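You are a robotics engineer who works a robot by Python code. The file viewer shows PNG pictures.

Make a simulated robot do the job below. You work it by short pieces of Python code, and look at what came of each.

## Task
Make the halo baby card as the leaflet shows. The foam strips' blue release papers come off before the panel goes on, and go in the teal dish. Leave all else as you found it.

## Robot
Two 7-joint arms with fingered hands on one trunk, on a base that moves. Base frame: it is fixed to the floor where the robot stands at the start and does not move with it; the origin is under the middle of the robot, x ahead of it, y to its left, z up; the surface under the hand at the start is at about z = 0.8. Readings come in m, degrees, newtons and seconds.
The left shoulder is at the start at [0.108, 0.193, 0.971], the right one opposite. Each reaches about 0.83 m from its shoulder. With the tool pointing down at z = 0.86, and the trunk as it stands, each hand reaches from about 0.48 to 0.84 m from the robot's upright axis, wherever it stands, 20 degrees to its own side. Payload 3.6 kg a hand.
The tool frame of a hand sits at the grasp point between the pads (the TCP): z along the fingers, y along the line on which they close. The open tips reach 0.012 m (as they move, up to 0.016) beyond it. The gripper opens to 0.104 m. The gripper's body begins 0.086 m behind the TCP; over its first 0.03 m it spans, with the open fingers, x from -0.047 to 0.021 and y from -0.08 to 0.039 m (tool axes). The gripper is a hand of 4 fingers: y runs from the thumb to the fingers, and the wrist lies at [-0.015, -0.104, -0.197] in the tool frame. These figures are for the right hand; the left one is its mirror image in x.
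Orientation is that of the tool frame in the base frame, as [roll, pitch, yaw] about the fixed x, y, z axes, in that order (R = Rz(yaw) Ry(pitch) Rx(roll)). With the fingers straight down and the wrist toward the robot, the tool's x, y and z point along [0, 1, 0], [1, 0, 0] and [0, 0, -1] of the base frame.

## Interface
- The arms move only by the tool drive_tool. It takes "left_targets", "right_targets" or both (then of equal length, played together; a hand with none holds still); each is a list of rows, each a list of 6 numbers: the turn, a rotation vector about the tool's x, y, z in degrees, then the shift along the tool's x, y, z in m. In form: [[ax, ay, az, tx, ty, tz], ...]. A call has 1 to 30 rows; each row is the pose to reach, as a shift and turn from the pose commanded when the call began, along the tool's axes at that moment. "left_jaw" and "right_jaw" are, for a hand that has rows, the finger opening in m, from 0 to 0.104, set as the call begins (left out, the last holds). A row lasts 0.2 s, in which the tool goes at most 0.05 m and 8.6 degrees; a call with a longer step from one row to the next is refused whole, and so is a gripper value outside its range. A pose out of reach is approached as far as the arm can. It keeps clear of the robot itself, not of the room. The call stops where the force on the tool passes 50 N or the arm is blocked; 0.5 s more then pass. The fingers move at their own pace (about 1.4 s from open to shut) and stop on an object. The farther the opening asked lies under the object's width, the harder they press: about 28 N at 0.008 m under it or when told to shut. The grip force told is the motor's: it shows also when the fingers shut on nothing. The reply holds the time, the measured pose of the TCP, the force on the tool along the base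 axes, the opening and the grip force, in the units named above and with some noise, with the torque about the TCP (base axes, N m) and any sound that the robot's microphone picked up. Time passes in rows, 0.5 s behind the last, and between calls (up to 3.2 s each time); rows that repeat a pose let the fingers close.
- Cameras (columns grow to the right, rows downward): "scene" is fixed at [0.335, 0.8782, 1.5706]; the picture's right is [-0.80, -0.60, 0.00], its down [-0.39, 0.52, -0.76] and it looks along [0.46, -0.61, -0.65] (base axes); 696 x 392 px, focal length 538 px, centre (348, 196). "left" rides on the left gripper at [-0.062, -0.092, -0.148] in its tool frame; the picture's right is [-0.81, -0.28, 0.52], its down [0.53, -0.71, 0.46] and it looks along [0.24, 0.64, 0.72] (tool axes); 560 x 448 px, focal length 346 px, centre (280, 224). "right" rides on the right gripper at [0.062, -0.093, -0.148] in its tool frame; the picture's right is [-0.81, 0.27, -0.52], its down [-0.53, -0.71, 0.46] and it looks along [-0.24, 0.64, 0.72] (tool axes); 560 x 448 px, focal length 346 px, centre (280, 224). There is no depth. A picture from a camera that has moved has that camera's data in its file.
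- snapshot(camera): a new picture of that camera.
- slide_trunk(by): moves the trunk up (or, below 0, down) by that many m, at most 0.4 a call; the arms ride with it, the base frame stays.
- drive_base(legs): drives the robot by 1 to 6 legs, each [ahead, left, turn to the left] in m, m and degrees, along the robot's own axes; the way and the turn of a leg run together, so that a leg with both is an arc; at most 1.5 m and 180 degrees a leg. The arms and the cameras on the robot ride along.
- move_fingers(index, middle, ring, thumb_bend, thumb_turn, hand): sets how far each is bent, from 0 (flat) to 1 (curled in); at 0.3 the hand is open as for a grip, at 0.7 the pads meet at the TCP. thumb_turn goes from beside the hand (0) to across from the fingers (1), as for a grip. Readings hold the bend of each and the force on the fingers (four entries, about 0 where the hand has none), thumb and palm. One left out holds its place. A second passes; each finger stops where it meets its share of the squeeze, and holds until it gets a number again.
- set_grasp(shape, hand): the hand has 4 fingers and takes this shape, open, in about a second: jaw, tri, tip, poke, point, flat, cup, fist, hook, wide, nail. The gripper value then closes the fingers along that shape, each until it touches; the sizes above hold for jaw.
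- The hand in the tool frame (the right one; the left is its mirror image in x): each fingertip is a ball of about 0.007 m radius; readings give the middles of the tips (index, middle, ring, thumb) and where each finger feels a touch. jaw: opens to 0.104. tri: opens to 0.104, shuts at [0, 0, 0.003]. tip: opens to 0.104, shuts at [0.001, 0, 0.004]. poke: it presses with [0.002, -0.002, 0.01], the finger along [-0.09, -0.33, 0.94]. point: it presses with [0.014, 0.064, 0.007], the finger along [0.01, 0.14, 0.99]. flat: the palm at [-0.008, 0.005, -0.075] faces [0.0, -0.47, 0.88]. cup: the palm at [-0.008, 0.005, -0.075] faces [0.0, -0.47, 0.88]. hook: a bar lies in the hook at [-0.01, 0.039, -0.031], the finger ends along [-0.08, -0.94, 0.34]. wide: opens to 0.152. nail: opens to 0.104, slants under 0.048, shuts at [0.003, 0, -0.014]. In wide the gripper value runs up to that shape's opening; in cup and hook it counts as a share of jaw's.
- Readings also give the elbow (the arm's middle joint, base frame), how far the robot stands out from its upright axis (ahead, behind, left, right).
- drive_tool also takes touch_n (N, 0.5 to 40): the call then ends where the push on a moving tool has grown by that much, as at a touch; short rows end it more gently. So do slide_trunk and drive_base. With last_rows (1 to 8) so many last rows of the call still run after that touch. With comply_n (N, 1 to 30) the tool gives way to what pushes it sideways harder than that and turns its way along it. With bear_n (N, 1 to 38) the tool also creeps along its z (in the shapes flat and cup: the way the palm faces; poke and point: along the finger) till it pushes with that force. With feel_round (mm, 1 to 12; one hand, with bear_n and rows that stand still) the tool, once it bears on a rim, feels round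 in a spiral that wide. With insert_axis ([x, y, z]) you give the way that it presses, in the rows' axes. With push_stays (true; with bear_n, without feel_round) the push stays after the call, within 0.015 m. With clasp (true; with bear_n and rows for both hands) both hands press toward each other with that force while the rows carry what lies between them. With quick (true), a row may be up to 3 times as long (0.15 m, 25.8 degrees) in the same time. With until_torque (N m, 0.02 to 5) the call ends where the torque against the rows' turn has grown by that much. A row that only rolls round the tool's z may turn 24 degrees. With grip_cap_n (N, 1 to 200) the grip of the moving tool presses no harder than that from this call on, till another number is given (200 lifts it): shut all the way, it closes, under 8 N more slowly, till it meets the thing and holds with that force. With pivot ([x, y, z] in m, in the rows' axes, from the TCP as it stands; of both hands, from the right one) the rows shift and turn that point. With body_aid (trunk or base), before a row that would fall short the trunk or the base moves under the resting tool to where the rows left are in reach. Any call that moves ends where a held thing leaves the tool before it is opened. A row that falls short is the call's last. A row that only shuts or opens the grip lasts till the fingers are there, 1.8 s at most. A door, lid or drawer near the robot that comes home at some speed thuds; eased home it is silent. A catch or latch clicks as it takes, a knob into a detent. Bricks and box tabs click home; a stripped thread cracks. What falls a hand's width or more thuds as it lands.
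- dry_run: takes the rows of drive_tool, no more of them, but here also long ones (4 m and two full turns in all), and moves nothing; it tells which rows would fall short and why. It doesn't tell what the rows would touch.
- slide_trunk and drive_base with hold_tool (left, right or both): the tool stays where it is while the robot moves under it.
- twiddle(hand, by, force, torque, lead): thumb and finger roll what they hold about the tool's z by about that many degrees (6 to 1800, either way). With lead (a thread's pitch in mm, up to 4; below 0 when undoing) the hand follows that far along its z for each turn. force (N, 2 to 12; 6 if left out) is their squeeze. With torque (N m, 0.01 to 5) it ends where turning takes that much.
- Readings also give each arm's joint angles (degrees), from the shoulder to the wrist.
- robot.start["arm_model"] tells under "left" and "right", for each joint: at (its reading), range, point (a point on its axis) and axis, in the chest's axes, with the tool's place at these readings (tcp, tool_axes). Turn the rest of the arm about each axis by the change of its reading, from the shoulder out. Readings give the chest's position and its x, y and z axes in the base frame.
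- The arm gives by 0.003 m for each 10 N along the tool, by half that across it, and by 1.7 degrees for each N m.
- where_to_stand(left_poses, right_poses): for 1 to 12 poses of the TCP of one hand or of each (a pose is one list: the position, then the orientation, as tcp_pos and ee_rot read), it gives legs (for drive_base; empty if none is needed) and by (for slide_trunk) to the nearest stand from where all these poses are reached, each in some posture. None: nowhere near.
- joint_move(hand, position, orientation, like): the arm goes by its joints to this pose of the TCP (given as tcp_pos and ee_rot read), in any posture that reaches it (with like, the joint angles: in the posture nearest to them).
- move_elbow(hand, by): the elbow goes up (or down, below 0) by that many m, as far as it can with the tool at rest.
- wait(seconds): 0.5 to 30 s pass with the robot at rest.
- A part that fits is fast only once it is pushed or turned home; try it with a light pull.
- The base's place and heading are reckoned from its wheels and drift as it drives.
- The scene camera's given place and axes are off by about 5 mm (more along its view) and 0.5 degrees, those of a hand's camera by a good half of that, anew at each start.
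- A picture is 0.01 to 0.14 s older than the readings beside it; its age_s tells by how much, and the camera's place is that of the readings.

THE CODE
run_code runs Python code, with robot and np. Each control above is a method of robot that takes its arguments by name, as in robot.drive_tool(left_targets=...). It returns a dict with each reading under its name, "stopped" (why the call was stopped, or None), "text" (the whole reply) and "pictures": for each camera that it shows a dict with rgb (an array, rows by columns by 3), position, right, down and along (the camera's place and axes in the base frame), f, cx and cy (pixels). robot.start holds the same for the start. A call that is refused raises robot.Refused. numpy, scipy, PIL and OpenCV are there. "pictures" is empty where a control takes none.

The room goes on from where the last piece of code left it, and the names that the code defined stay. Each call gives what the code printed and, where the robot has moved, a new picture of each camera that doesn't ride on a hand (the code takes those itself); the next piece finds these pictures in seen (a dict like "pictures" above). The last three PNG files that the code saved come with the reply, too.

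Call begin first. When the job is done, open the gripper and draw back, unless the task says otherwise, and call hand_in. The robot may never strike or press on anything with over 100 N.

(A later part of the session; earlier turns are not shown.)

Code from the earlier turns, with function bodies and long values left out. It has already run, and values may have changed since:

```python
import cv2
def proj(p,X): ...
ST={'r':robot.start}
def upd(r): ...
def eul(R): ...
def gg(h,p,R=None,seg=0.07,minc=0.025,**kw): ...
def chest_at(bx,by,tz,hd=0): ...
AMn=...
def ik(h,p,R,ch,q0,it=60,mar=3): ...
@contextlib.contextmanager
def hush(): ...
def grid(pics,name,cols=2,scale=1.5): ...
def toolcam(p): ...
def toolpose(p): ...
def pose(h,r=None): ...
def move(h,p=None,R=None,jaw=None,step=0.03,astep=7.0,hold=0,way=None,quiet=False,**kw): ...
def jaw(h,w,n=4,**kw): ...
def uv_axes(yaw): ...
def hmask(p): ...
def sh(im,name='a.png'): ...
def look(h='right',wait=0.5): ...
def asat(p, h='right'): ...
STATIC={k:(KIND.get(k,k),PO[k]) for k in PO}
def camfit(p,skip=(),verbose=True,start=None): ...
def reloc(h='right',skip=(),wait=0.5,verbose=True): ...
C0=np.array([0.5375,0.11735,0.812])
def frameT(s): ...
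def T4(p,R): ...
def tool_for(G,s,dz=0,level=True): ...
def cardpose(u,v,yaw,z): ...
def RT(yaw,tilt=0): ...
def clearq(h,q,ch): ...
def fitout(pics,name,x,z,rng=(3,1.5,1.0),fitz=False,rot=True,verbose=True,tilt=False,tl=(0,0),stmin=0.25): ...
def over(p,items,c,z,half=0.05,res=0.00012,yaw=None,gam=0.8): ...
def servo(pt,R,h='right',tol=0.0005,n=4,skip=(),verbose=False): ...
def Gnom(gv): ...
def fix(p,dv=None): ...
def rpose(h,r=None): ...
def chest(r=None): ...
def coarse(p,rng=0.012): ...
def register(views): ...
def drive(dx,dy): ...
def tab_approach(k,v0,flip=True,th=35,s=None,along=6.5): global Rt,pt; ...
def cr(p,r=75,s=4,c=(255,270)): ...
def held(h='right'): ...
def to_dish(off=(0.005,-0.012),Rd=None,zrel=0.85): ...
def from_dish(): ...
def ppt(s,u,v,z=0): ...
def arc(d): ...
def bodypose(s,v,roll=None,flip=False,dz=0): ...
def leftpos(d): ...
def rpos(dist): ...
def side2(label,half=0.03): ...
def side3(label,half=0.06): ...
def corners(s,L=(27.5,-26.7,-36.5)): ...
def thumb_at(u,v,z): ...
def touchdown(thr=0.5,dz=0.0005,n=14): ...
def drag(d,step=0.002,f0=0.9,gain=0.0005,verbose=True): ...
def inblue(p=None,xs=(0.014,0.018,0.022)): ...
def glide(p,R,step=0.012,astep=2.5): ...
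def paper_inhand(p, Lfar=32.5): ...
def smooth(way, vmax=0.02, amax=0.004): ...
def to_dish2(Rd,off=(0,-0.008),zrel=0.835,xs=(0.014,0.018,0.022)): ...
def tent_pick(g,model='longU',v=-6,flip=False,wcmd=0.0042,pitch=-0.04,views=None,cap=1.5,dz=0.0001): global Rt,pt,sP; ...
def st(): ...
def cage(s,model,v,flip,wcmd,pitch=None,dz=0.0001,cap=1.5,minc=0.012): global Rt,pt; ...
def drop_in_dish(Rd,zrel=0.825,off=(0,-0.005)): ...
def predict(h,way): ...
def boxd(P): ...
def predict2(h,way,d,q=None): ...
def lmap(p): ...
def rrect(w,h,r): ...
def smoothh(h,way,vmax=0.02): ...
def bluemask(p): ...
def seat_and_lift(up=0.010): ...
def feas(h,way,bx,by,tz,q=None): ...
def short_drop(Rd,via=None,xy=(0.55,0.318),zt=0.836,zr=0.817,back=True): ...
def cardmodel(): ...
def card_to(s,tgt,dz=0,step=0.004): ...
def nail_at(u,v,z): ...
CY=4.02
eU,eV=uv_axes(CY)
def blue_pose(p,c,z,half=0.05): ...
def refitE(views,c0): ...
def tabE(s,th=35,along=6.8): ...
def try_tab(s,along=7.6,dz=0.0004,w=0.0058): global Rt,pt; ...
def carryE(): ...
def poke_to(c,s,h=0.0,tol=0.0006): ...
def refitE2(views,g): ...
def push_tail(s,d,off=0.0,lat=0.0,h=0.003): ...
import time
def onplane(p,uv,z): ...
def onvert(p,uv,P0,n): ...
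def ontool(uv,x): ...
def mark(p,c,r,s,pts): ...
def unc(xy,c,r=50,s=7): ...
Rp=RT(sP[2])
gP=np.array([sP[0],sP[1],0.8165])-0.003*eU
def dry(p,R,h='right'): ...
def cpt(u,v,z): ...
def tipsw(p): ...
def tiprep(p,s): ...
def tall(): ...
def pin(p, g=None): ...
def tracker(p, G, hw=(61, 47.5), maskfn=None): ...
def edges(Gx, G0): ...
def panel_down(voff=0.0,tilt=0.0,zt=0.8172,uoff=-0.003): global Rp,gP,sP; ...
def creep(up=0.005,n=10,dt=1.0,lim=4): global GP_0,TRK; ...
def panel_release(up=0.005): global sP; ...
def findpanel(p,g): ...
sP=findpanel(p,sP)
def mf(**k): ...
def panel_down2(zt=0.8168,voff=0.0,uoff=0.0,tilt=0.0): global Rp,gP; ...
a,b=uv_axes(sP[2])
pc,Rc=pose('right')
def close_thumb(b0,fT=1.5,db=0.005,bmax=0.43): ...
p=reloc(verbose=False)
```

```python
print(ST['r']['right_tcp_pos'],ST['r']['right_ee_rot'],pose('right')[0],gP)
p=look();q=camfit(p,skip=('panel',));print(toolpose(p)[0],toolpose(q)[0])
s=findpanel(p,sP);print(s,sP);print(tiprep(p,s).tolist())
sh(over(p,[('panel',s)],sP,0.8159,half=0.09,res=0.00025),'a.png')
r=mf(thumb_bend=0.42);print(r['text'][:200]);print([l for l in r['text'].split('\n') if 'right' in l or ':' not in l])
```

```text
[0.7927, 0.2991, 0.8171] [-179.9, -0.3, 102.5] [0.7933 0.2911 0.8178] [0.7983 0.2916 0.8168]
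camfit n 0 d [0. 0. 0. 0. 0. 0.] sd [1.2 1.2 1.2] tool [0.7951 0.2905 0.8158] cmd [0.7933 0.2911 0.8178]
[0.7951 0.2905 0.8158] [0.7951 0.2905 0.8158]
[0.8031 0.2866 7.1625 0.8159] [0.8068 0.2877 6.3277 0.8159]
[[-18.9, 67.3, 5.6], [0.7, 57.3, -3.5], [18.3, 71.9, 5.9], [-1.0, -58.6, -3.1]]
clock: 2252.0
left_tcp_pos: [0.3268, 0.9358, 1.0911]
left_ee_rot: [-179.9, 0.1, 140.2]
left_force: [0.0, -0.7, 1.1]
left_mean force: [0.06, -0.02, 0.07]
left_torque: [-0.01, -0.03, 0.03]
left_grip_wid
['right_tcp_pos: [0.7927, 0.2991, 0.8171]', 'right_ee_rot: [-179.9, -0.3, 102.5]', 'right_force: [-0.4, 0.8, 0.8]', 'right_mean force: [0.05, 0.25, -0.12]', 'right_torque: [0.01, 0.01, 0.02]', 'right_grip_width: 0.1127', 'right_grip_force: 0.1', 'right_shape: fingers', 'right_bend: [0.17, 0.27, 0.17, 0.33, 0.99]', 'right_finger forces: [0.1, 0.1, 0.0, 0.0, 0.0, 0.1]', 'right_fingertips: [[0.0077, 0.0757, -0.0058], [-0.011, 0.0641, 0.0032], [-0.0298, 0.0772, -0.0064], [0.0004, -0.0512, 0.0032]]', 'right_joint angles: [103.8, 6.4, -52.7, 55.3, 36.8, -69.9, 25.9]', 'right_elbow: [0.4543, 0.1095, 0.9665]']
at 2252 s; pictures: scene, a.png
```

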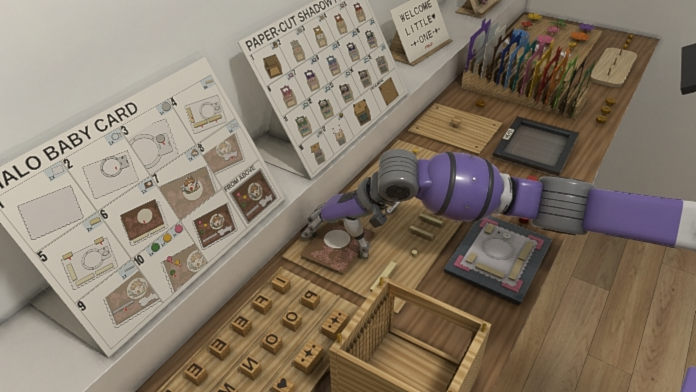

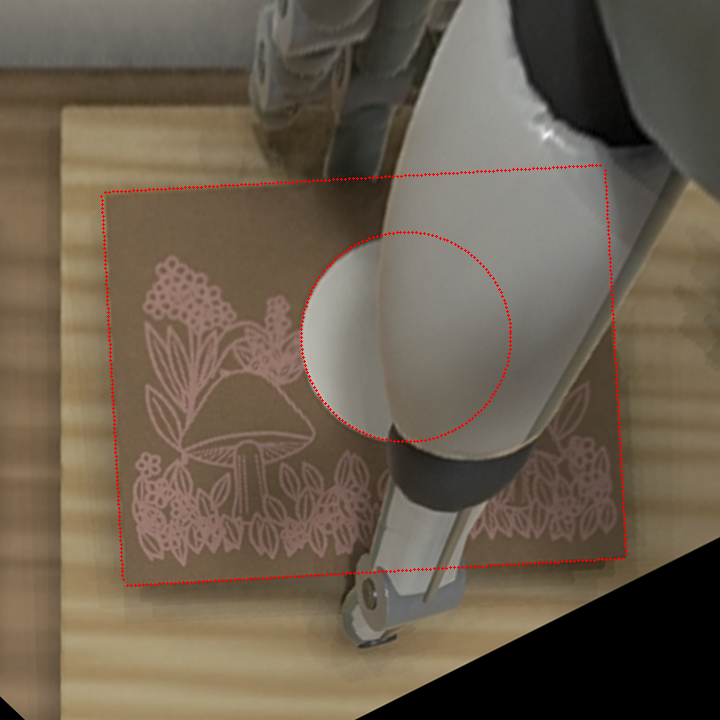

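```python
sP=s.copy();STATIC['panel']=('panel',sP)
mf(thumb_bend=0.28,middle=0.24);tall()
pc,Rc=pose('right');move('right',pc+[0,0,0.03],Rp,step=0.005,quiet=True)
def showf(tag=''):
    r=ST['r'];print(tag,r['right_bend'],np.array(r['right_fingertips'])[:,1:].tolist(),r['right_grip_force'])
for b_ in (0.33,0.36,0.39,0.42,0.45,0.5,0.45,0.40,0.35):
    mf(thumb_bend=b_);showf('%.2f'%b_)
```

```text
w 0.1213 gf 0.0 ff [0.1, 0.1, 0.0, 0.0, 0.1, 0.0] F [0.3, -1.0, 0.1] 
 touch None 
 tips [[0.0077, 0.0757, -0.0058], [-0.0107, 0.0686, 0.0022], [-0.0298, 0.0772, -0.0064], [-0.0002, -0.0591, 0.0008]] None
0.33 [0.17, 0.24, 0.17, 0.33, 0.98] [[0.0757, -0.0058], [0.0686, 0.0022], [0.0772, -0.0064], [-0.0574, 0.0029]] 0.2
0.36 [0.17, 0.24, 0.17, 0.33, 0.99] [[0.0757, -0.0058], [0.0686, 0.0022], [0.0772, -0.0064], [-0.0521, 0.0026]] 0.0
0.39 [0.17, 0.24, 0.17, 0.33, 0.99] [[0.0757, -0.0058], [0.0686, 0.0022], [0.0772, -0.0064], [-0.0538, 0.0035]] 0.1
0.42 [0.17, 0.24, 0.17, 0.33, 0.99] [[0.0757, -0.0058], [0.0686, 0.0022], [0.0772, -0.0064], [-0.053, 0.0037]] 0.0
0.45 [0.17, 0.24, 0.17, 0.33, 1.0] [[0.0757, -0.0058], [0.0686, 0.0022], [0.0772, -0.0064], [-0.0515, 0.0029]] 0.0
0.50 [0.17, 0.24, 0.17, 0.33, 1.0] [[0.0757, -0.0058], [0.0686, 0.0022], [0.0772, -0.0064], [-0.0473, 0.0042]] 0.0
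0.45 [0.17, 0.24, 0.17, 0.33, 1.0] [[0.0757, -0.0058], [0.0686, 0.0022], [0.0772, -0.0064], [-0.05, 0.0032]] 0.1
0.40 [0.17, 0.24, 0.17, 0.33, 0.99] [[0.0757, -0.0058], [0.0686, 0.0022], [0.0772, -0.0064], [-0.0518, 0.0032]] 0.1
0.35 [0.17, 0.24, 0.17, 0.33, 0.99] [[0.0757, -0.0058], [0.0686, 0.0022], [0.0772, -0.0064], [-0.0529, 0.0028]] 0.0
at 2263 s; pictures: scene
```

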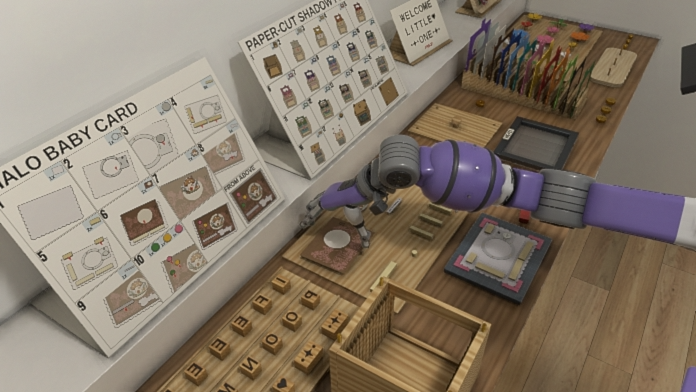

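```python
with hush(): assert gg('right',[0.76,0.26,0.88],Rp,seg=0.1)
r=upd(robot.set_grasp(shape='jaw',hand='right'));showf('jaw')
for w in (0.09,0.08,0.06):
    jaw('right',w,n=4,grip_cap_n=200);showf(w)
jaw('right',0.09,n=4);showf(0.09)
mf(index=0.2,middle=0.26,ring=0.2);showf('open fingers');upd(robot.wait(seconds=1));showf()
for b_ in (0.38,0.40,0.42,0.45,0.40,0.35):
    mf(thumb_bend=b_);showf('%.2f'%b_)
```

```text
jaw [0.31, 0.3, 0.3, 0.34, 0.97] [[0.0568, 0.0031], [0.0595, 0.0037], [0.0603, 0.0], [-0.06, 0.0017]] 0.0
0.09 [0.36, 0.36, 0.36, 0.34, 0.98] [[0.0485, 0.0067], [0.0524, 0.0044], [0.0521, 0.0001], [-0.0529, 0.0025]] 0.1
0.08 [0.39, 0.39, 0.39, 0.4, 0.99] [[0.0466, 0.004], [0.0477, 0.0026], [0.0477, 0.0005], [-0.0472, 0.0028]] 0.1
0.06 [0.47, 0.47, 0.47, 0.47, 1.0] [[0.0364, 0.0041], [0.0368, 0.0046], [0.0383, -0.0001], [-0.0377, 0.0025]] 0.1
0.09 [0.36, 0.36, 0.35, 0.35, 0.98] [[0.0515, 0.0045], [0.0526, 0.0042], [0.0518, 0.0013], [-0.0528, 0.0032]] 0.1
open fingers [0.22, 0.26, 0.2, 0.32, 0.98] [[0.0685, -0.0023], [0.0661, 0.0032], [0.0733, -0.0046], [-0.0528, 0.0032]] 0.0
 [0.22, 0.26, 0.2, 0.32, 0.98] [[0.0692, -0.0014], [0.0661, 0.0032], [0.0733, -0.0046], [-0.0528, 0.0032]] 0.0
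0.38 [0.22, 0.26, 0.2, 0.33, 0.98] [[0.0692, -0.0014], [0.0661, 0.0032], [0.0733, -0.0046], [-0.0501, 0.002]] 0.0
0.40 [0.22, 0.26, 0.2, 0.35, 0.98] [[0.0692, -0.0014], [0.0661, 0.0032], [0.0733, -0.0046], [-0.0472, 0.0031]] 0.1
0.42 [0.22, 0.26, 0.2, 0.36, 0.98] [[0.0692, -0.0014], [0.0661, 0.0032], [0.0733, -0.0046], [-0.0441, 0.003]] 0.1
0.45 [0.22, 0.26, 0.2, 0.4, 0.98] [[0.0692, -0.0014], [0.0661, 0.0032], [0.0733, -0.0046], [-0.0398, 0.0026]] 0.0
0.40 [0.22, 0.26, 0.2, 0.34, 0.98] [[0.0692, -0.0014], [0.0661, 0.0032], [0.0733, -0.0046], [-0.0472, 0.0025]] 0.0
0.35 [0.22, 0.26, 0.2, 0.33, 0.98] [[0.0692, -0.0014], [0.0661, 0.0032], [0.0733, -0.0046], [-0.0543, 0.0035]] 0.1
at 2278 s; pictures: scene
```

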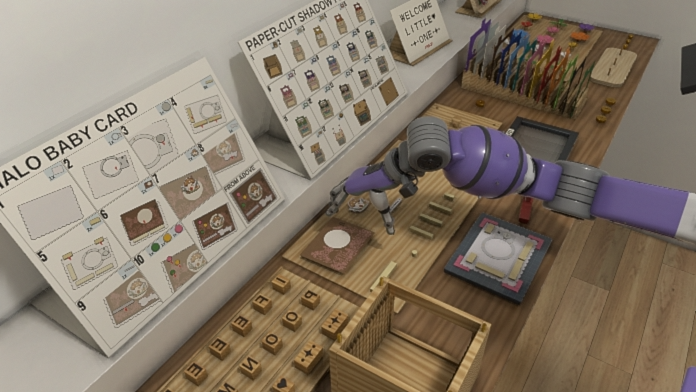

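```python
mf(thumb_bend=0.33);showf()
with hush(): assert gg('right',[0.78,0.24,0.88],RT(10),seg=0.1)
p=reloc(skip=('panel',));sP=findpanel(p,sP);STATIC['panel']=('panel',sP);print(sP)
p=panel_down2(zt=0.8168,voff=0.005);tall()
```

```text
[0.21, 0.26, 0.2, 0.33, 0.98] [[0.0703, -0.0022], [0.0661, 0.0032], [0.0733, -0.0046], [-0.0562, 0.003]] 0.0
camfit n 166 d [ 0.01  0.2   0.07 -0.7  -0.17 -0.49] sd [0.4  0.56 0.68] tool [0.7788 0.2393 0.8801] cmd [0.7796 0.2396 0.8804]
[0.8039 0.2867 7.4317 0.8159]
servo err mm [ 0.23 -0.31  0.38] its 1
[[-19.6, 66.5, 19.6], [-1.0, 63.9, 13.9], [16.5, 73.0, 21.6], [2.6, -58.6, 14.5]]
[[-20.9, 66.3, 3.4], [-2.3, 63.7, -2.4], [15.2, 72.7, 5.3], [1.3, -58.8, -1.8]]
w 0.1118 gf 0.1 ff [0.0, 0.1, 0.0, 0.0, 0.0, 0.0] F [-0.1, -0.1, -1.1] 
 touch None 
 tips [[0.0082, 0.0705, -0.0026], [-0.0101, 0.0661, 0.0032], [-0.0284, 0.0733, -0.0046], [-0.0014, -0.0562, 0.003]] None
at 2288 s; pictures: scene
```

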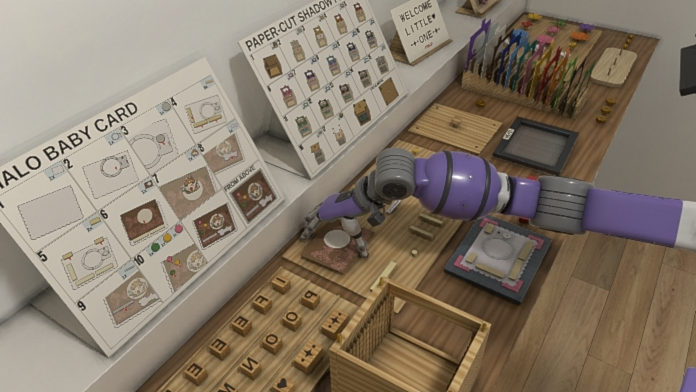

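```python
mf(middle=0.28);showf()
bT=close_thumb(0.345,fT=1.2,db=0.005,bmax=0.44);tall()
```

```text
[0.21, 0.28, 0.2, 0.33, 0.98] [[0.0705, -0.0026], [0.0632, 0.0039], [0.0733, -0.0046], [-0.0562, 0.003]] 0.0
0.345 [0.0, 0.0, 0.0, 0.0, 0.0, 0.1] [[0.0632, 0.0039], [-0.0541, 0.0029]] 0.1
0.355 [0.1, 0.1, 0.0, 0.0, 0.1, 0.0] [[0.0632, 0.0039], [-0.0532, 0.0035]] 0.0
0.365 [0.0, 0.1, 0.0, 0.0, 0.0, 0.0] [[0.0632, 0.0039], [-0.0527, 0.0034]] 0.2
0.375 [0.0, 0.0, 0.0, 0.0, 0.1, 0.1] [[0.0632, 0.0039], [-0.0507, 0.0034]] 0.0
0.385 [0.0, 0.1, 0.0, 0.1, 0.0, 0.0] [[0.0632, 0.0039], [-0.05, 0.0022]] 0.1
0.395 [0.0, 0.3, 0.0, 0.1, 0.2, 0.0] [[0.0632, 0.0039], [-0.0486, 0.0034]] 0.5
0.405 [0.1, 0.3, 0.0, 0.0, 0.3, 0.0] [[0.0619, 0.0018], [-0.0488, 0.0028]] 0.3
0.415 [0.1, 2.1, 0.0, 0.0, 0.9, 0.0] [[0.0625, 0.0041], [-0.0479, 0.0036]] 1.1
0.420 [0.1, 2.4, 0.0, 0.0, 0.7, 0.0] [[0.0602, 0.0058], [-0.0463, 0.0022]] 1.5
0.425 [0.0, 0.0, 0.1, 0.1, 1.0, 0.0] [[0.0629, 0.0006], [-0.0422, 0.0017]] 0.1
0.430 [0.0, 0.2, 0.0, 0.0, 0.1, 0.1] [[0.0589, 0.0044], [-0.0528, 0.002]] 0.0
w 0.1096 gf 0.0 ff [0.0, 0.2, 0.0, 0.0, 0.1, 0.1] F [-1.4, -0.3, 0.6] 
 touch None 
 tips [[0.0082, 0.0705, -0.0026], [-0.0104, 0.0589, 0.0044], [-0.0284, 0.0733, -0.0046], [0.0038, -0.0528, 0.002]] None
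at 2301 s; pictures: scene
```

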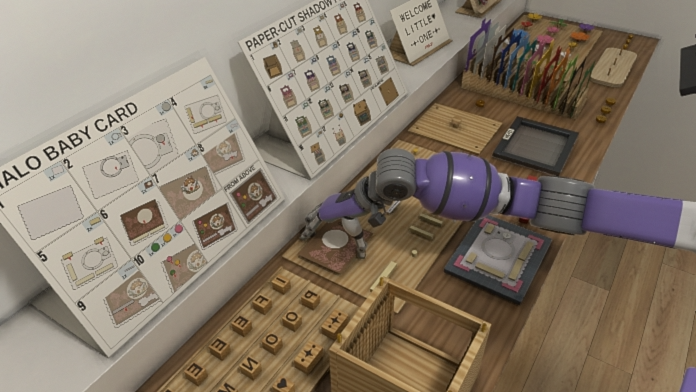

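```python
qs=[]
for k in range(4):
    q=look(wait=0.5);qs.append(q);r=ST['r'];print(r['right_bend'],np.array(r['right_fingertips'])[[1,3]].tolist(),r['right_finger forces'],r.get('right_touch'),r['right_mean force'])
grid([q['rgb'][130:448,80:400] for q in qs],'a.png',4,1.4)
```

```text
[0.2, 0.29, 0.2, 0.36, 0.97] [[-0.0078, 0.0619, 0.0019], [0.0028, -0.0458, 0.003]] [0.1, 0.6, 0.0, 0.1, 1.2, 0.1] [None, [-0.0075, 0.0588, -0.0084], None, [0.0041, -0.0438, 0.0037]] [0.28, 0.27, 0.61]
[0.2, 0.28, 0.2, 0.36, 0.97] [[-0.0149, 0.0611, 0.0063], [0.0027, -0.0449, 0.0024]] [0.1, 3.3, 0.1, 0.1, 1.1, 0.1] [None, [-0.0113, 0.0634, 0.0066], None, [0.0021, -0.0402, -0.0033]] [-0.37, 0.43, 1.02]
[0.21, 0.28, 0.2, 0.37, 0.97] [[-0.0115, 0.0632, 0.0042], [0.0035, -0.0429, 0.0012]] [0.1, 1.3, 0.1, 0.1, 0.9, 0.0] [None, [-0.0085, 0.0626, 0.0038], None, [0.0035, -0.0423, -0.0013]] [-0.37, 0.06, 0.43]
[0.22, 0.29, 0.2, 0.37, 0.97] [[-0.011, 0.0607, 0.0046], [0.0032, -0.0406, 0.0025]] [0.0, 0.3, 0.1, 0.0, 2.3, 0.0] [None, [-0.0099, 0.0587, -0.0054], None, [0.0068, -0.0437, 0.0078]] [0.59, 0.69, 1.67]
at 2304 s; pictures: scene, a.png
```

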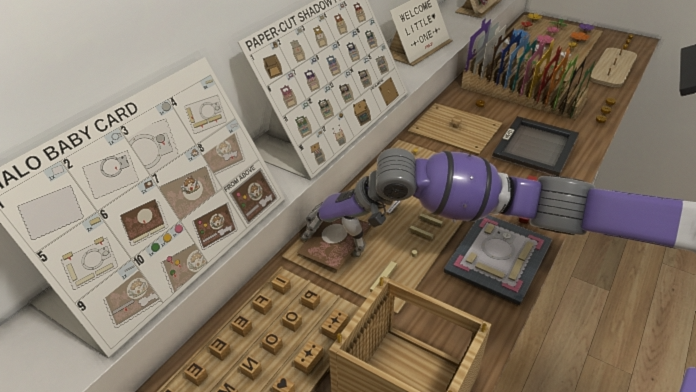

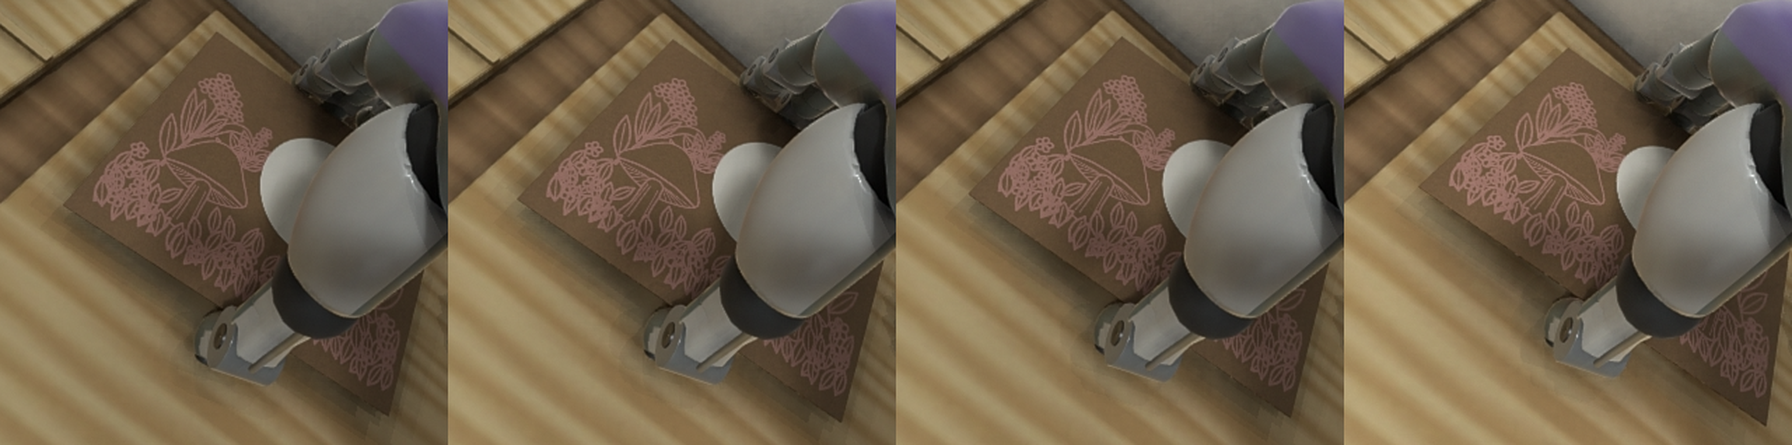

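```python
mf(thumb_bend=0.32,middle=0.24);showf()
q=look();tall()
pc,Rc=pose('right');glide(pc+[0,0,0.03],Rp,step=0.004)
with hush(): assert gg('right',[0.78,0.24,0.88],RT(10),seg=0.1)
p=reloc(skip=('panel',));sP=findpanel(p,sP+[0.005,0,0,0]);STATIC['panel']=('panel',sP);print(sP)
sh(over(p,[('panel',sP)],sP,0.8159,half=0.09,res=0.00025),'a.png');sh(q['rgb'],'b.png')
```

```text
[0.22, 0.24, 0.2, 0.33, 0.98] [[0.0686, -0.0019], [0.0682, 0.0027], [0.0733, -0.0046], [-0.0519, 0.0026]] 0.5
w 0.1044 gf 0.7 ff [0.1, 0.0, 0.0, 0.1, 0.9, 0.1] F [0.9, 1.1, 0.5] 
 touch [None, None, None, [-0.0003, -0.0494, 0.0114]] 
 tips [[0.0072, 0.0686, -0.0019], [-0.0103, 0.0682, 0.0027], [-0.0284, 0.0733, -0.0046], [-0.0004, -0.05, 0.0038]] None
camfit n 152 d [ 0.06  0.34  0.17 -1.37  0.09 -0.8 ] sd [0.41 0.59 0.69] tool [0.7802 0.2386 0.8785] cmd [0.7802 0.2395 0.8795]
[0.8136 0.2902 4.9246 0.8159]
at 2310 s; pictures: scene, a.png, b.png
```

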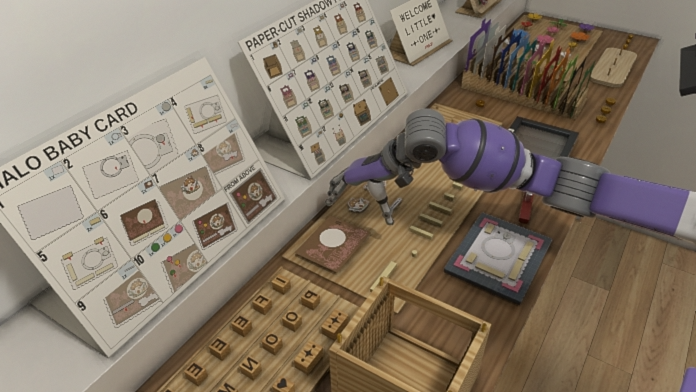

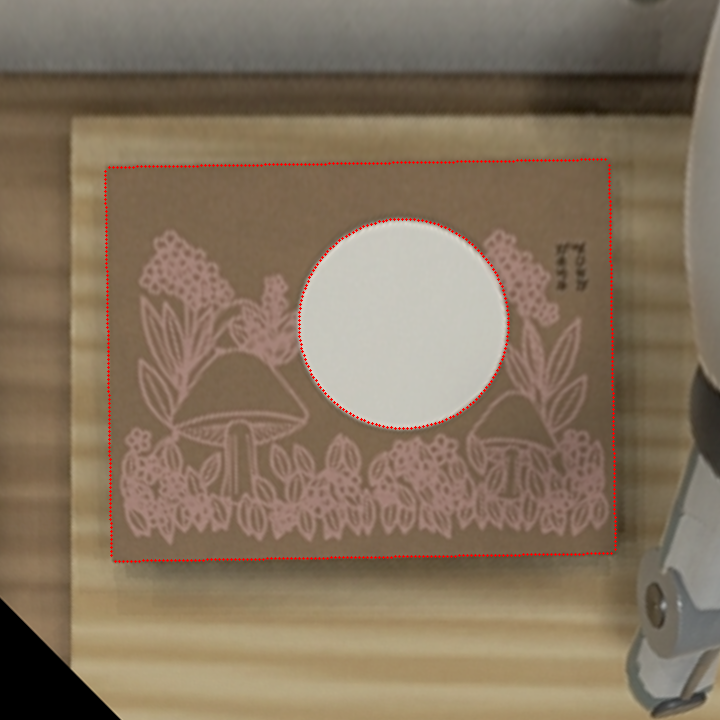

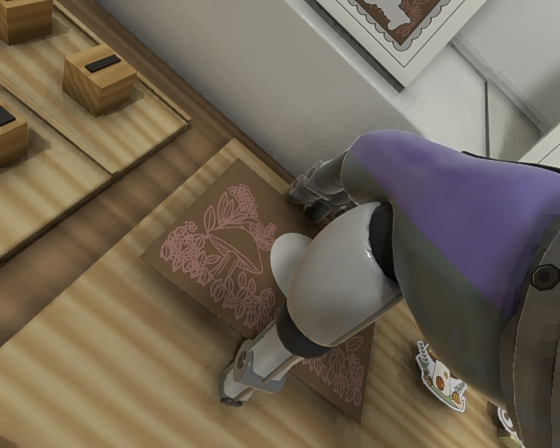

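```python
GT={'right':np.array([0.0015,-0.012,-0.009]),'left':np.array([-0.0015,-0.012,-0.009])}
def clasp_pose(s,h,tilt=10,out=0.0,dz=0.0):
    a,b=uv_axes(s[2]);sg=1 if h=='right' else -1
    R=RT(s[2]+90*sg,tilt);e=np.array([s[0],s[1],s[3]-0.0005+dz])+sg*a*(0.063+out)
    return e-R@GT[h],R
sT=cardpose(0,0,0,0.8175)
rng_=np.random.default_rng(0)
def sols(h,p,R,ch,n=30):
    m=AMn[h];out=[]
    for k in range(n):
        q0=rng_.uniform(m['rg'][:,0]+10,m['rg'][:,1]-10);q0[0]=rng_.uniform(60,160);q0[2]=rng_.uniform(-120,0);q0[3]=rng_.uniform(30,120)
        q,e,pts=ik(h,p,R,ch,q0,it=40,mar=5)
        if e==0: out.append((clearq(h,q,ch),q,pts))
    return sorted(out,key=lambda x:-x[0])
t0=time.time()
for nm,s_,stands in [('panel',sP,[(0.06,0.3,0.09),(0.06,0.3,0.16),(0.08,0.2,0.12),(0.08,0.2,0.2),(0.08,0.1,0.16)]),('card',sT,[(0.06,0.3,0.16),(0.06,0.2,0.16),(0.06,0.1,0.16),(-0.1,0.1,0.16),(-0.15,0.1,0.16),(-0.1,0.0,0.16)])]:
    for st_ in stands:
        ch=chest_at(*st_);L_=sols('left',*clasp_pose(s_,'left'),ch);R_=sols('right',*clasp_pose(s_,'right'),ch,10)
        print(nm,st_,'L',[(round(c,3),q.round().astype(int).tolist(),pts[3].round(2).tolist()) for c,q,pts in L_[:1]],'worst %.3f'%L_[-1][0] if L_ else '','R',len(R_),R_[0][1][3].round() if R_ else '')
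print(time.time()-t0)
```

```text
panel (0.06, 0.3, 0.09) L []  R 0 
panel (0.06, 0.3, 0.16) L []  R 0 
panel (0.08, 0.2, 0.12) L []  R 0 
panel (0.08, 0.2, 0.2) L []  R 0 
panel (0.08, 0.1, 0.16) L []  R 0 
card (0.06, 0.3, 0.16) L [(np.float64(0.006), [137, 1, -142, 90, -136, -13, -121], [0.44, 0.48, 1.19])] worst -0.075 R 8 84.0
card (0.06, 0.2, 0.16) L [(np.float64(0.005), [53, -18, 1, 98, 31, -110, -67], [0.28, 0.3, 0.86])] worst -0.071 R 6 92.0
card (0.06, 0.1, 0.16) L [(np.float64(0.005), [137, 37, -141, 101, -4, 22, 80], [0.39, 0.46, 1.18])] worst -0.068 R 5 94.0
card (-0.1, 0.1, 0.16) L [(np.float64(0.01), [122, 14, -142, 42, 9, 57, 78], [0.28, 0.35, 1.11])] worst -0.019 R 0 
card (-0.15, 0.1, 0.16) L []  R 0 
card (-0.1, 0.0, 0.16) L [(np.float64(0.011), [119, 22, -139, 34, 5, 68, 73], [0.27, 0.29, 1.1])] worst 0.003 R 0 
14.058430671691895
at 2310 s; pictures: none, as the robot has not moved
```

```python
r=upd(robot.set_grasp(shape='jaw',hand='right'));jaw('right',0.07,n=4,grip_cap_n=200);jaw('right',0.09,n=4);showf()
mf(index=0.18,middle=0.255,ring=0.18);mf(thumb_bend=0.33);upd(robot.wait(seconds=2));showf()
p=panel_down2(zt=0.8180,voff=0.0035);tall()
mf(middle=0.28);showf()
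def close_light(b0,fT=0.25,db=0.005,bmax=0.42):
    b_=b0
    while b_<bmax:
        r=mf(thumb_bend=b_);f=r['right_finger forces'];print('%.3f'%b_,f,np.array(r['right_fingertips'])[[1,3],1:].tolist(),r['right_grip_force'],r.get('right_touch'))
        if min(f[1],f[4])>=fT or max(f[1],f[4])>0.7: break
        b_+=db if b_>0.37 else 2*db
    return b_
bT=close_light(0.35)
```

```text
[0.36, 0.36, 0.35, 0.36, 0.98] [[0.0521, 0.0043], [0.0526, 0.0035], [0.0533, 0.0002], [-0.0528, 0.0027]] 0.1
 [0.18, 0.25, 0.18, 0.33, 0.98] [[0.0746, -0.0045], [0.0681, 0.0029], [0.0763, -0.0073], [-0.0561, 0.0034]] 0.1
servo err mm [ 0.47 -0.01  0.48] its 1
[[-20.4, 69.4, 22.9], [-0.1, 64.9, 15.6], [16.1, 74.7, 25.8], [2.2, -59.7, 15.3]]
[[-20.8, 68.4, 6.2], [-0.5, 63.9, -1.3], [15.7, 73.7, 9.0], [1.8, -60.6, -2.6]]
w 0.1158 gf 0.1 ff [0.0, 0.0, 0.0, 0.0, 0.0, 0.0] F [0.3, 0.7, -0.5] 
 touch None 
 tips [[0.0084, 0.0746, -0.0045], [-0.0114, 0.0681, 0.0029], [-0.0285, 0.0763, -0.0073], [-0.0013, -0.0561, 0.0034]] None
 [0.18, 0.28, 0.18, 0.33, 0.98] [[0.0746, -0.0045], [0.0632, 0.0043], [0.0763, -0.0073], [-0.0561, 0.0034]] 0.1
0.350 [0.0, 0.0, 0.0, 0.0, 0.0, 0.1] [[0.0632, 0.0043], [-0.0538, 0.0036]] 0.1 None
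0.360 [0.1, 0.0, 0.2, 0.0, 0.0, 0.0] [[0.0632, 0.0043], [-0.0512, 0.0038]] 0.0 None
0.370 [0.1, 0.0, 0.1, 0.1, 0.1, 0.1] [[0.0632, 0.0043], [-0.0518, 0.0027]] 0.1 None
0.380 [0.1, 0.1, 0.1, 0.0, 0.1, 0.0] [[0.0632, 0.0043], [-0.0498, 0.0024]] 0.3 None
0.385 [0.0, 0.1, 0.0, 0.0, 0.0, 0.1] [[0.0632, 0.0043], [-0.0498, 0.0024]] 0.1 None
0.390 [0.0, 0.3, 0.0, 0.1, 0.3, 0.0] [[0.0632, 0.0043], [-0.0495, 0.0033]] 0.6 None
at 2332 s; pictures: scene
```

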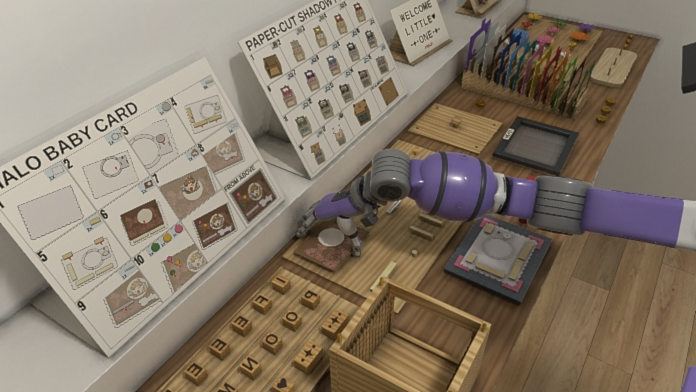

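```python
def creep2(up=0.005,n=10,dt=1.0,lim=4,g=None):
    global TRK,GP_0,sP
    p=look();s=findpanel(p,sP);sP=s;STATIC['panel']=('panel',sP)
    GP_0=np.linalg.inv(T4(*toolpose(p)))@frameT(s);print('in hand',(GP_0[:3,3]*1000).round(1),tiprep(p,s).tolist());TRK=tracker(p,GP_0);tall()
    pc,Rc=pose('right');r=glide(pc+[0,0,up],Rc,step=0.0015);t0=r['clock']-0.7
    for k in range(n):
        q=look(wait=0 if k==0 else dt);Gx,e=TRK(q);r=ST['r'];print('%.1f'%(r['clock']-t0),edges(Gx,GP_0),'e %.2f'%e,r['right_finger forces'])
        if max(abs((Gx[:3,3]+Gx[:3,1]*v-GP_0[:3,3]-GP_0[:3,1]*v)[2]) for v in (-0.049,0.049))*1000>lim: break
    tall();return q
q=creep2(n=12);sh(q['rgb'],'a.png')
```

```text
in hand [-5.7  8.   2.4] [[-21.1, 64.6, 7.4], [-0.4, 55.4, -1.5], [15.5, 70.2, 10.2], [0.8, -57.8, -1.3]]
w 0.109 gf 0.5 ff [0.0, 0.5, 0.0, 0.0, 0.3, 0.0] F [0.2, -0.5, 1.1] 
 touch None 
 tips [[0.0084, 0.0746, -0.0045], [-0.0112, 0.0632, 0.0043], [-0.0285, 0.0763, -0.0073], [-0.0004, -0.0495, 0.0033]] None
0.7 near 0.0 far 0.0 dx -0.0 dy 0.0 yaw 0.0 roll 0.0 e 0.01 [0.0, 0.2, 0.0, 0.0, 0.2, 0.0]
1.8 near 0.0 far 0.0 dx -0.0 dy 0.0 yaw 0.0 roll 0.1 e 0.01 [0.0, 0.3, 0.0, 0.1, 0.3, 0.0]
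2.8 near 0.0 far -0.0 dx -0.0 dy 0.0 yaw 0.0 roll 0.0 e 0.01 [0.0, 0.4, 0.0, 0.0, 0.4, 0.1]
3.8 near 0.0 far -0.0 dx -0.0 dy 0.0 yaw 0.0 roll 0.0 e 0.01 [0.0, 0.2, 0.1, 0.0, 0.3, 0.0]
4.8 near 0.0 far 0.0 dx -0.0 dy 0.0 yaw 0.0 roll 0.0 e 0.01 [0.0, 0.3, 0.0, 0.0, 0.3, 0.0]
5.8 near 0.0 far 0.0 dx 0.0 dy 0.0 yaw 0.0 roll 0.0 e 0.01 [0.0, 0.3, 0.0, 0.0, 0.3, 0.0]
6.8 near 0.0 far -0.0 dx 0.0 dy -0.0 yaw 0.0 roll 0.0 e 0.01 [0.0, 0.3, 0.1, 0.0, 0.2, 0.0]
7.8 near 0.0 far -0.0 dx -0.0 dy 0.0 yaw 0.0 roll 0.0 e 0.01 [0.0, 0.3, 0.0, 0.0, 0.3, 0.1]
8.8 near 0.0 far -0.0 dx -0.0 dy 0.0 yaw 0.0 roll 0.0 e 0.01 [0.0, 0.2, 0.1, 0.1, 0.3, 0.0]
9.8 near 0.0 far 0.0 dx -0.0 dy 0.0 yaw 0.0 roll 0.0 e 0.01 [0.0, 0.3, 0.0, 0.0, 0.2, 0.0]
10.8 near 0.0 far 0.0 dx -0.0 dy 0.0 yaw 0.0 roll 0.0 e 0.01 [0.0, 0.3, 0.0, 0.0, 0.3, 0.0]
11.8 near 0.0 far 0.0 dx -0.0 dy 0.0 yaw 0.0 roll 0.0 e 0.01 [0.0, 0.4, 0.1, 0.1, 0.3, 0.0]
w 0.109 gf 0.3 ff [0.0, 0.4, 0.1, 0.1, 0.3, 0.0] F [-0.4, 0.5, 0.7] 
 touch None 
 tips [[0.0084, 0.0746, -0.0045], [-0.0112, 0.0632, 0.0043], [-0.0285, 0.0763, -0.0073], [-0.0004, -0.0495, 0.0033]] None
at 2344 s; pictures: scene, a.png
```

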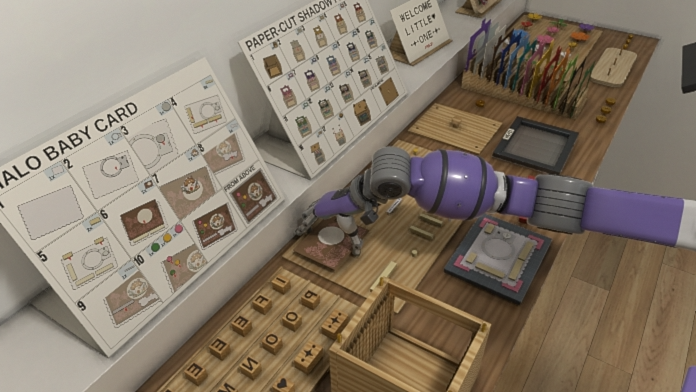

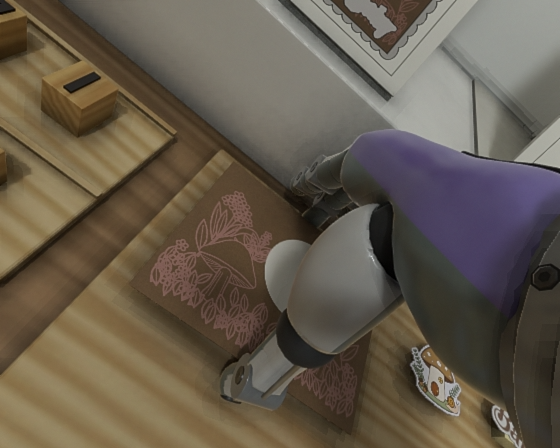

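```python
print(ST['r']['right_tcp_pos'],pose('right')[0],gP)
STATIC.pop('panel',None)
def chk(tag='',wait=0):
    q=look(wait=wait);Gx,e=TRK(q);print(tag,edges(Gx,GP_0),'e %.2f'%e,ST['r']['right_finger forces'],ST['r']['right_tcp_pos']);return q
pc,Rc=pose('right');a,b=uv_axes(sP[2])
qa=chk('start')
smooth([(pc-0.015*b-0.010*a,Rc)],vmax=0.008);qb=chk('a')
smooth([(pc-0.005*b+0.012*a,Rc)],vmax=0.012);chk('b')
smooth([(pc-0.004*b+[0,0,0.008],Rc)],vmax=0.012);qc=chk('c',0.5)
grid([qa,qb],'a.png',2,1.3)
```

```text
[0.8044, 0.3019, 0.8229] [0.8082 0.2948 0.8221] [0.8087 0.2945 0.818 ]
start near -0.0 far -0.0 dx 0.0 dy -0.0 yaw 0.0 roll 0.0 e 0.01 [0.0, 0.4, 0.1, 0.1, 0.3, 0.0] [0.8044, 0.3019, 0.8229]
a near -0.0 far 0.0 dx -0.0 dy -0.0 yaw -0.0 roll -0.1 e 0.01 [0.0, 0.4, 0.0, 0.0, 0.4, 0.0] [0.7899, 0.3096, 0.8225]
b near -0.0 far -0.0 dx -0.0 dy -0.0 yaw 0.0 roll 0.1 e 0.01 [0.0, 0.4, 0.0, 0.0, 0.3, 0.0] [0.7999, 0.2895, 0.8233]
c near 0.0 far 0.0 dx -0.0 dy 0.0 yaw -0.0 roll 0.0 e 0.01 [0.1, 0.3, 0.1, 0.0, 0.4, 0.0] [0.8011, 0.3026, 0.831]
at 2348 s; pictures: scene, a.png
```

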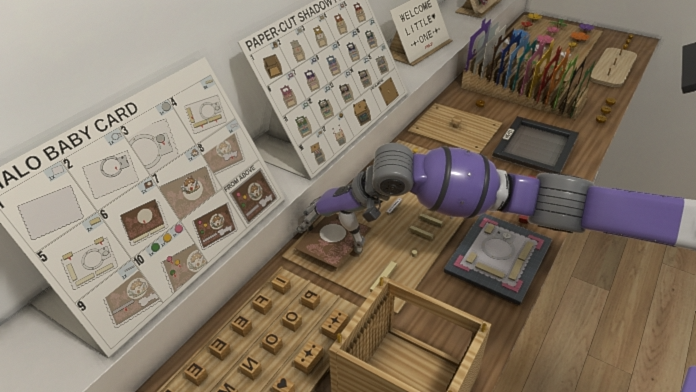

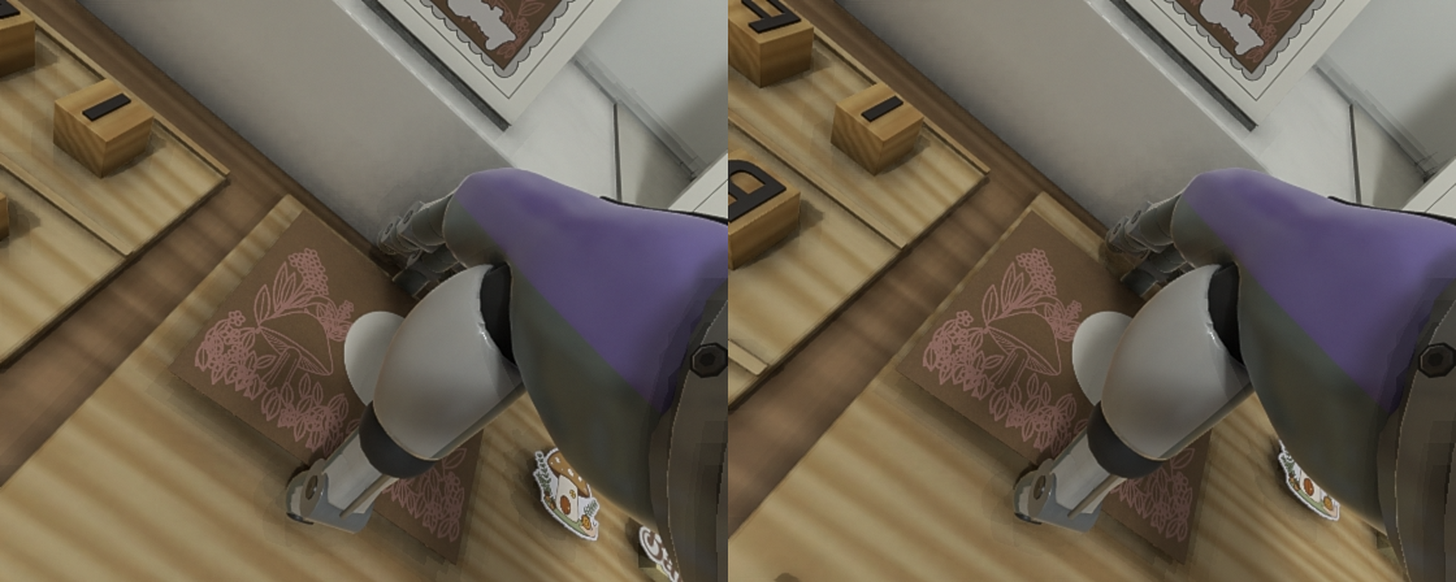

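```python
def panel_inhand(qs,G0,tilt=False):
    Tt=T4(*pose('right'));W=Tt@G0;yaw=np.degrees(np.arctan2(W[1,1],W[0,1]))
    s=fitout([asat(q) for q in qs],'panel',[W[0,3],W[1,3],yaw],W[2,3],fitz=True,tilt=tilt);return np.linalg.inv(Tt)@frameT(s),s
qs=[look(wait=0.5) for k in range(2)]
GPn,s=panel_inhand(qs,GP_0);print((GPn[:3,3]*1000).round(2),(GP_0[:3,3]*1000).round(2))
GPt,s2=panel_inhand(qs,GP_0,True);print((GPt[:3,3]*1000).round(2),s2)
ptP,RtP=tool_for(GPn,cardpose(0,0,0,0.8175));print(ptP,eul(RtP),eul(pose('right')[1]))
pc,Rc=pose('right')
smooth([(np.array([0.76,0.262,0.84]),Rc),(np.array([0.665,0.20,0.84]),RtP)],vmax=0.012)
q=chk('mid',0.5);sh(q['rgb'],'a.png')
```

```text
fit panel [0.8125 0.2902 4.4428 0.8291] n 724 med 0.21
[-5.78  7.34  1.01] [-5.71  8.05  2.41]
fit panel [0.8126 0.2902 4.3773 0.829  0.0037 0.0016] n 720 med 0.21
[-5.76  7.4   1.08] [0.8126 0.2902 4.3773 0.829  0.0037 0.0016]
[0.5285 0.1216 0.8185] [179.7763  -0.014  100.2041] [179.7763  -0.014  100.6269]
mid near -0.1 far -0.0 dx 0.0 dy 0.0 yaw 0.0 roll -0.2 e 0.02 [0.0, 0.4, 0.0, 0.1, 0.2, 0.0] [0.6629, 0.2069, 0.8408]
at 2354 s; pictures: scene, a.png
```

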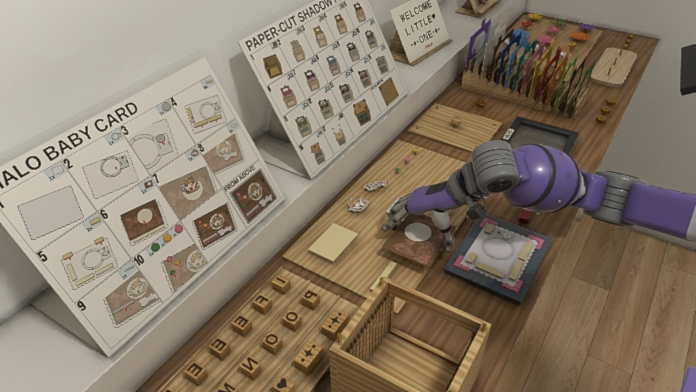

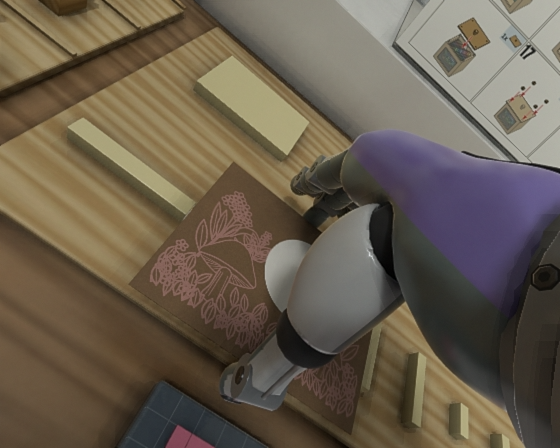

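```python
smooth([(np.array([ptP[0],ptP[1],0.837]),RtP)],vmax=0.011)
q=chk('over',0.5)
print({k:(v[0],v[1]) for k,v in STATIC.items()})
STATIC_all=STATIC.pop('cardall');STATIC['card']=('card',np.array([C0[0],C0[1],CY,0.8122]))
sh(q['rgb'],'a.png')
sh(over(q,[STATIC['card'],STATIC['pinkc']],C0,0.8125,half=0.1,res=0.00022),'b.png')
```

```text
over near -0.1 far 0.0 dx -0.0 dy 0.0 yaw -0.0 roll -0.2 e 0.02 [0.1, 0.3, 0.0, 0.0, 0.2, 0.1] [0.5267, 0.127, 0.8377]
{'sent': ('sent', array([0.7775, 0.1244, 4.1203, 0.8161])), 'green': ('dot', array([0.8406, 0.0138, 4.    , 0.817 ])), 'pink': ('dot', array([ 0.8438, -0.0311,  4.    ,  0.8177])), 'yellow': ('dot', array([ 0.8469, -0.0758,  4.    ,  0.8177])), 'pinkc': ('pinkc', array([0.5375, 0.1174, 4.0788, 0.8131])), 'peg': ('peg', array([0.6706, 0.2169, 4.    , 0.8153])), 'bedge': ('bedge', array([0.6387, 0.1052, 4.1506, 0.8053])), 'cardall': ('cardall', array([0.5368, 0.1172, 4.02  , 0.8122]))}
at 2360 s; pictures: scene, a.png, b.png
```

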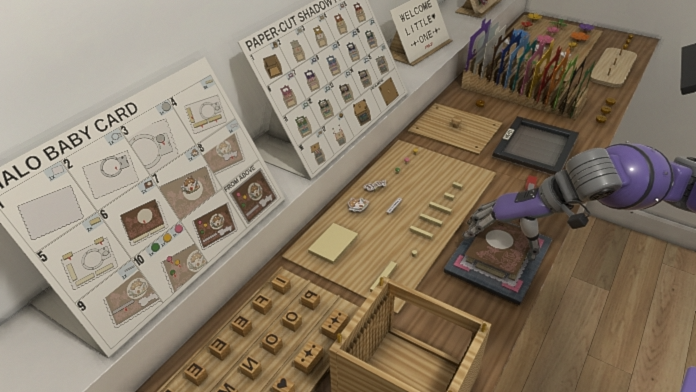

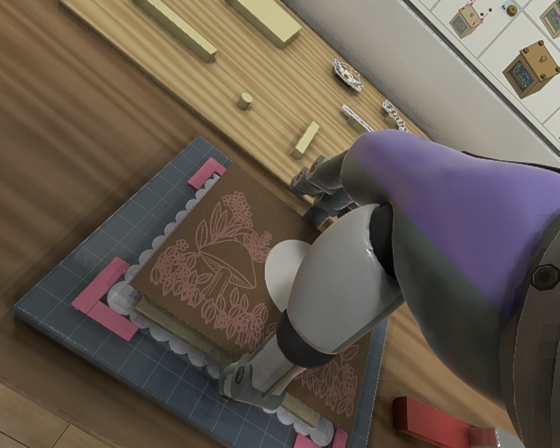

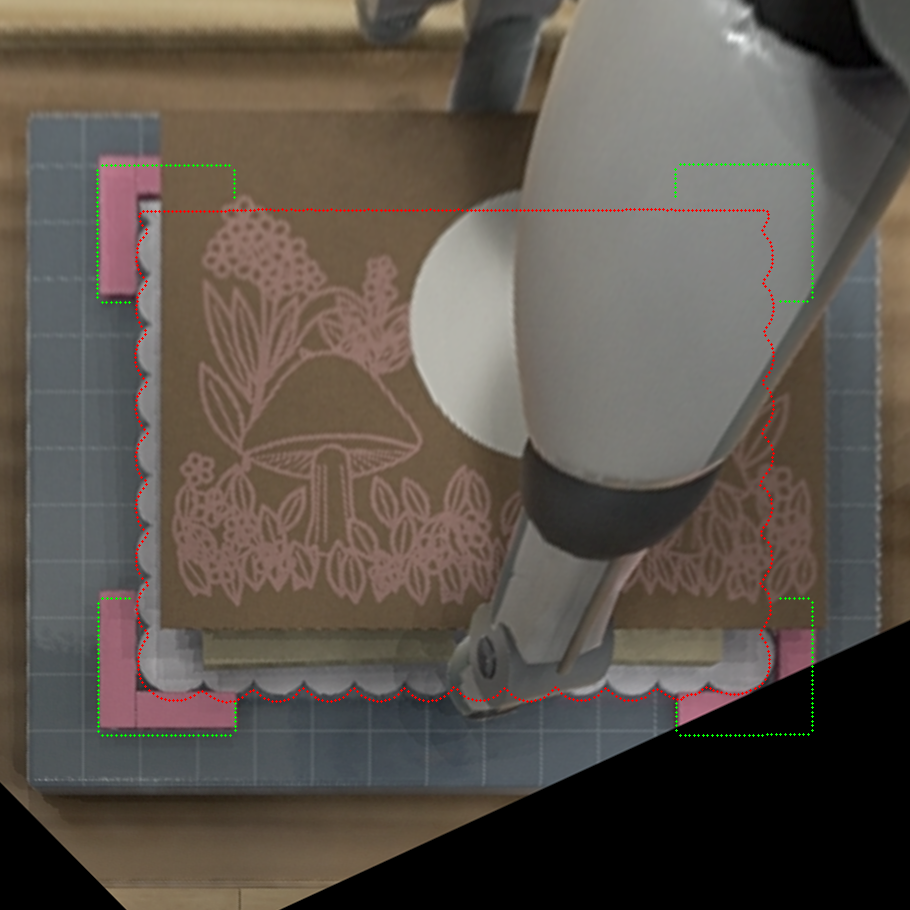

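```python
_hmask0=hmask
XM=[]
def hmask(p):
    m=_hmask0(p)
    for poly in XM: cv2.fillPoly(m,[np.array(poly).astype(np.int32)],255)
    return m
cn=np.array([[-1,-1],[1,-1],[1,1],[-1,1]])*[0.0638,0.0500]
XM[:]=[proj(toolcam(q),GPn[:3,3]+cn@GPn[:3,:2].T),[(215,375),(245,340),(330,330),(290,410),(240,410)]]
def panel_now(p):
    W=T4(*toolpose(p))@GPn;d=W[:3,3]-C0;yaw=np.degrees(np.arctan2(W[1,1],W[0,1]))-CY
    print('panel u %.2f v %.2f yaw %.2f top %.4f tilt u %.2f v %.2f'%(d@eU*1000,d@eV*1000,yaw,W[2,3],np.degrees(W[2,0]),np.degrees(W[2,1])));return W
p=reloc();panel_now(p)
for dz in (0.012,0.009):
    glide(ptP+[0,0,dz],RtP,step=0.003);p=reloc();panel_now(p)
p=servo(ptP+[0,0,0.008],RtP,verbose=True);W=panel_now(p)
sh(over(p,[STATIC['card'],STATIC['pinkc']],C0,0.8125,half=0.1,res=0.00022),'b.png');q=chk()
```

```text
camfit n 437 d [ 0.63 -0.44  0.94 -1.59  0.02 -0.22] sd [0.14 0.22 0.25] tool [0.5285 0.1223 0.8375] cmd [0.5287 0.1216 0.8373]
panel u -0.73 v -0.03 yaw -0.05 top 0.8365 tilt u -0.30 v -0.21
camfit n 485 d [ 0.6  -1.08  1.66 -0.7   0.24  0.88] sd [0.13 0.21 0.26] tool [0.5278 0.122  0.8306] cmd [0.5285 0.1216 0.8305]
panel u -0.47 v -0.68 yaw -0.06 top 0.8296 tilt u 0.07 v 0.04
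camfit n 537 d [ 0.34 -0.42  0.76 -1.28 -0.55  0.59] sd [0.12 0.2  0.2 ] tool [0.5286 0.1211 0.8273] cmd [0.5285 0.1216 0.8275]
panel u 0.45 v -0.02 yaw -0.01 top 0.8263 tilt u 0.07 v 0.10
camfit n 519 d [ 0.58  0.28  1.28 -1.1   0.11  0.69] sd [0.12 0.2  0.2 ] tool [0.5294 0.1218 0.8262] cmd [0.5285 0.1216 0.8265]
camfit n 514 d [ 0.54  0.19  1.31 -1.1   0.13  0.7 ] sd [0.12 0.2  0.2 ] tool [0.5294 0.1218 0.8262] cmd [0.5289 0.1217 0.8264]
camfit n 543 d [ 0.41 -0.44  1.92 -0.99  0.61  0.2 ] sd [0.12 0.2  0.2 ] tool [0.5283 0.1215 0.8264] cmd [0.5289 0.1217 0.8264]
servo err mm [-0.21 -0.13 -0.1 ] its 2
panel u 0.12 v -0.23 yaw -0.06 top 0.8254 tilt u -0.32 v -0.17
 near -0.1 far 0.0 dx -0.0 dy 0.0 yaw -0.0 roll 0.1 e 0.02 [0.0, 0.3, 0.1, 0.1, 0.3, 0.0] [0.5257, 0.1265, 0.8261]
at 2366 s; pictures: scene, b.png
```

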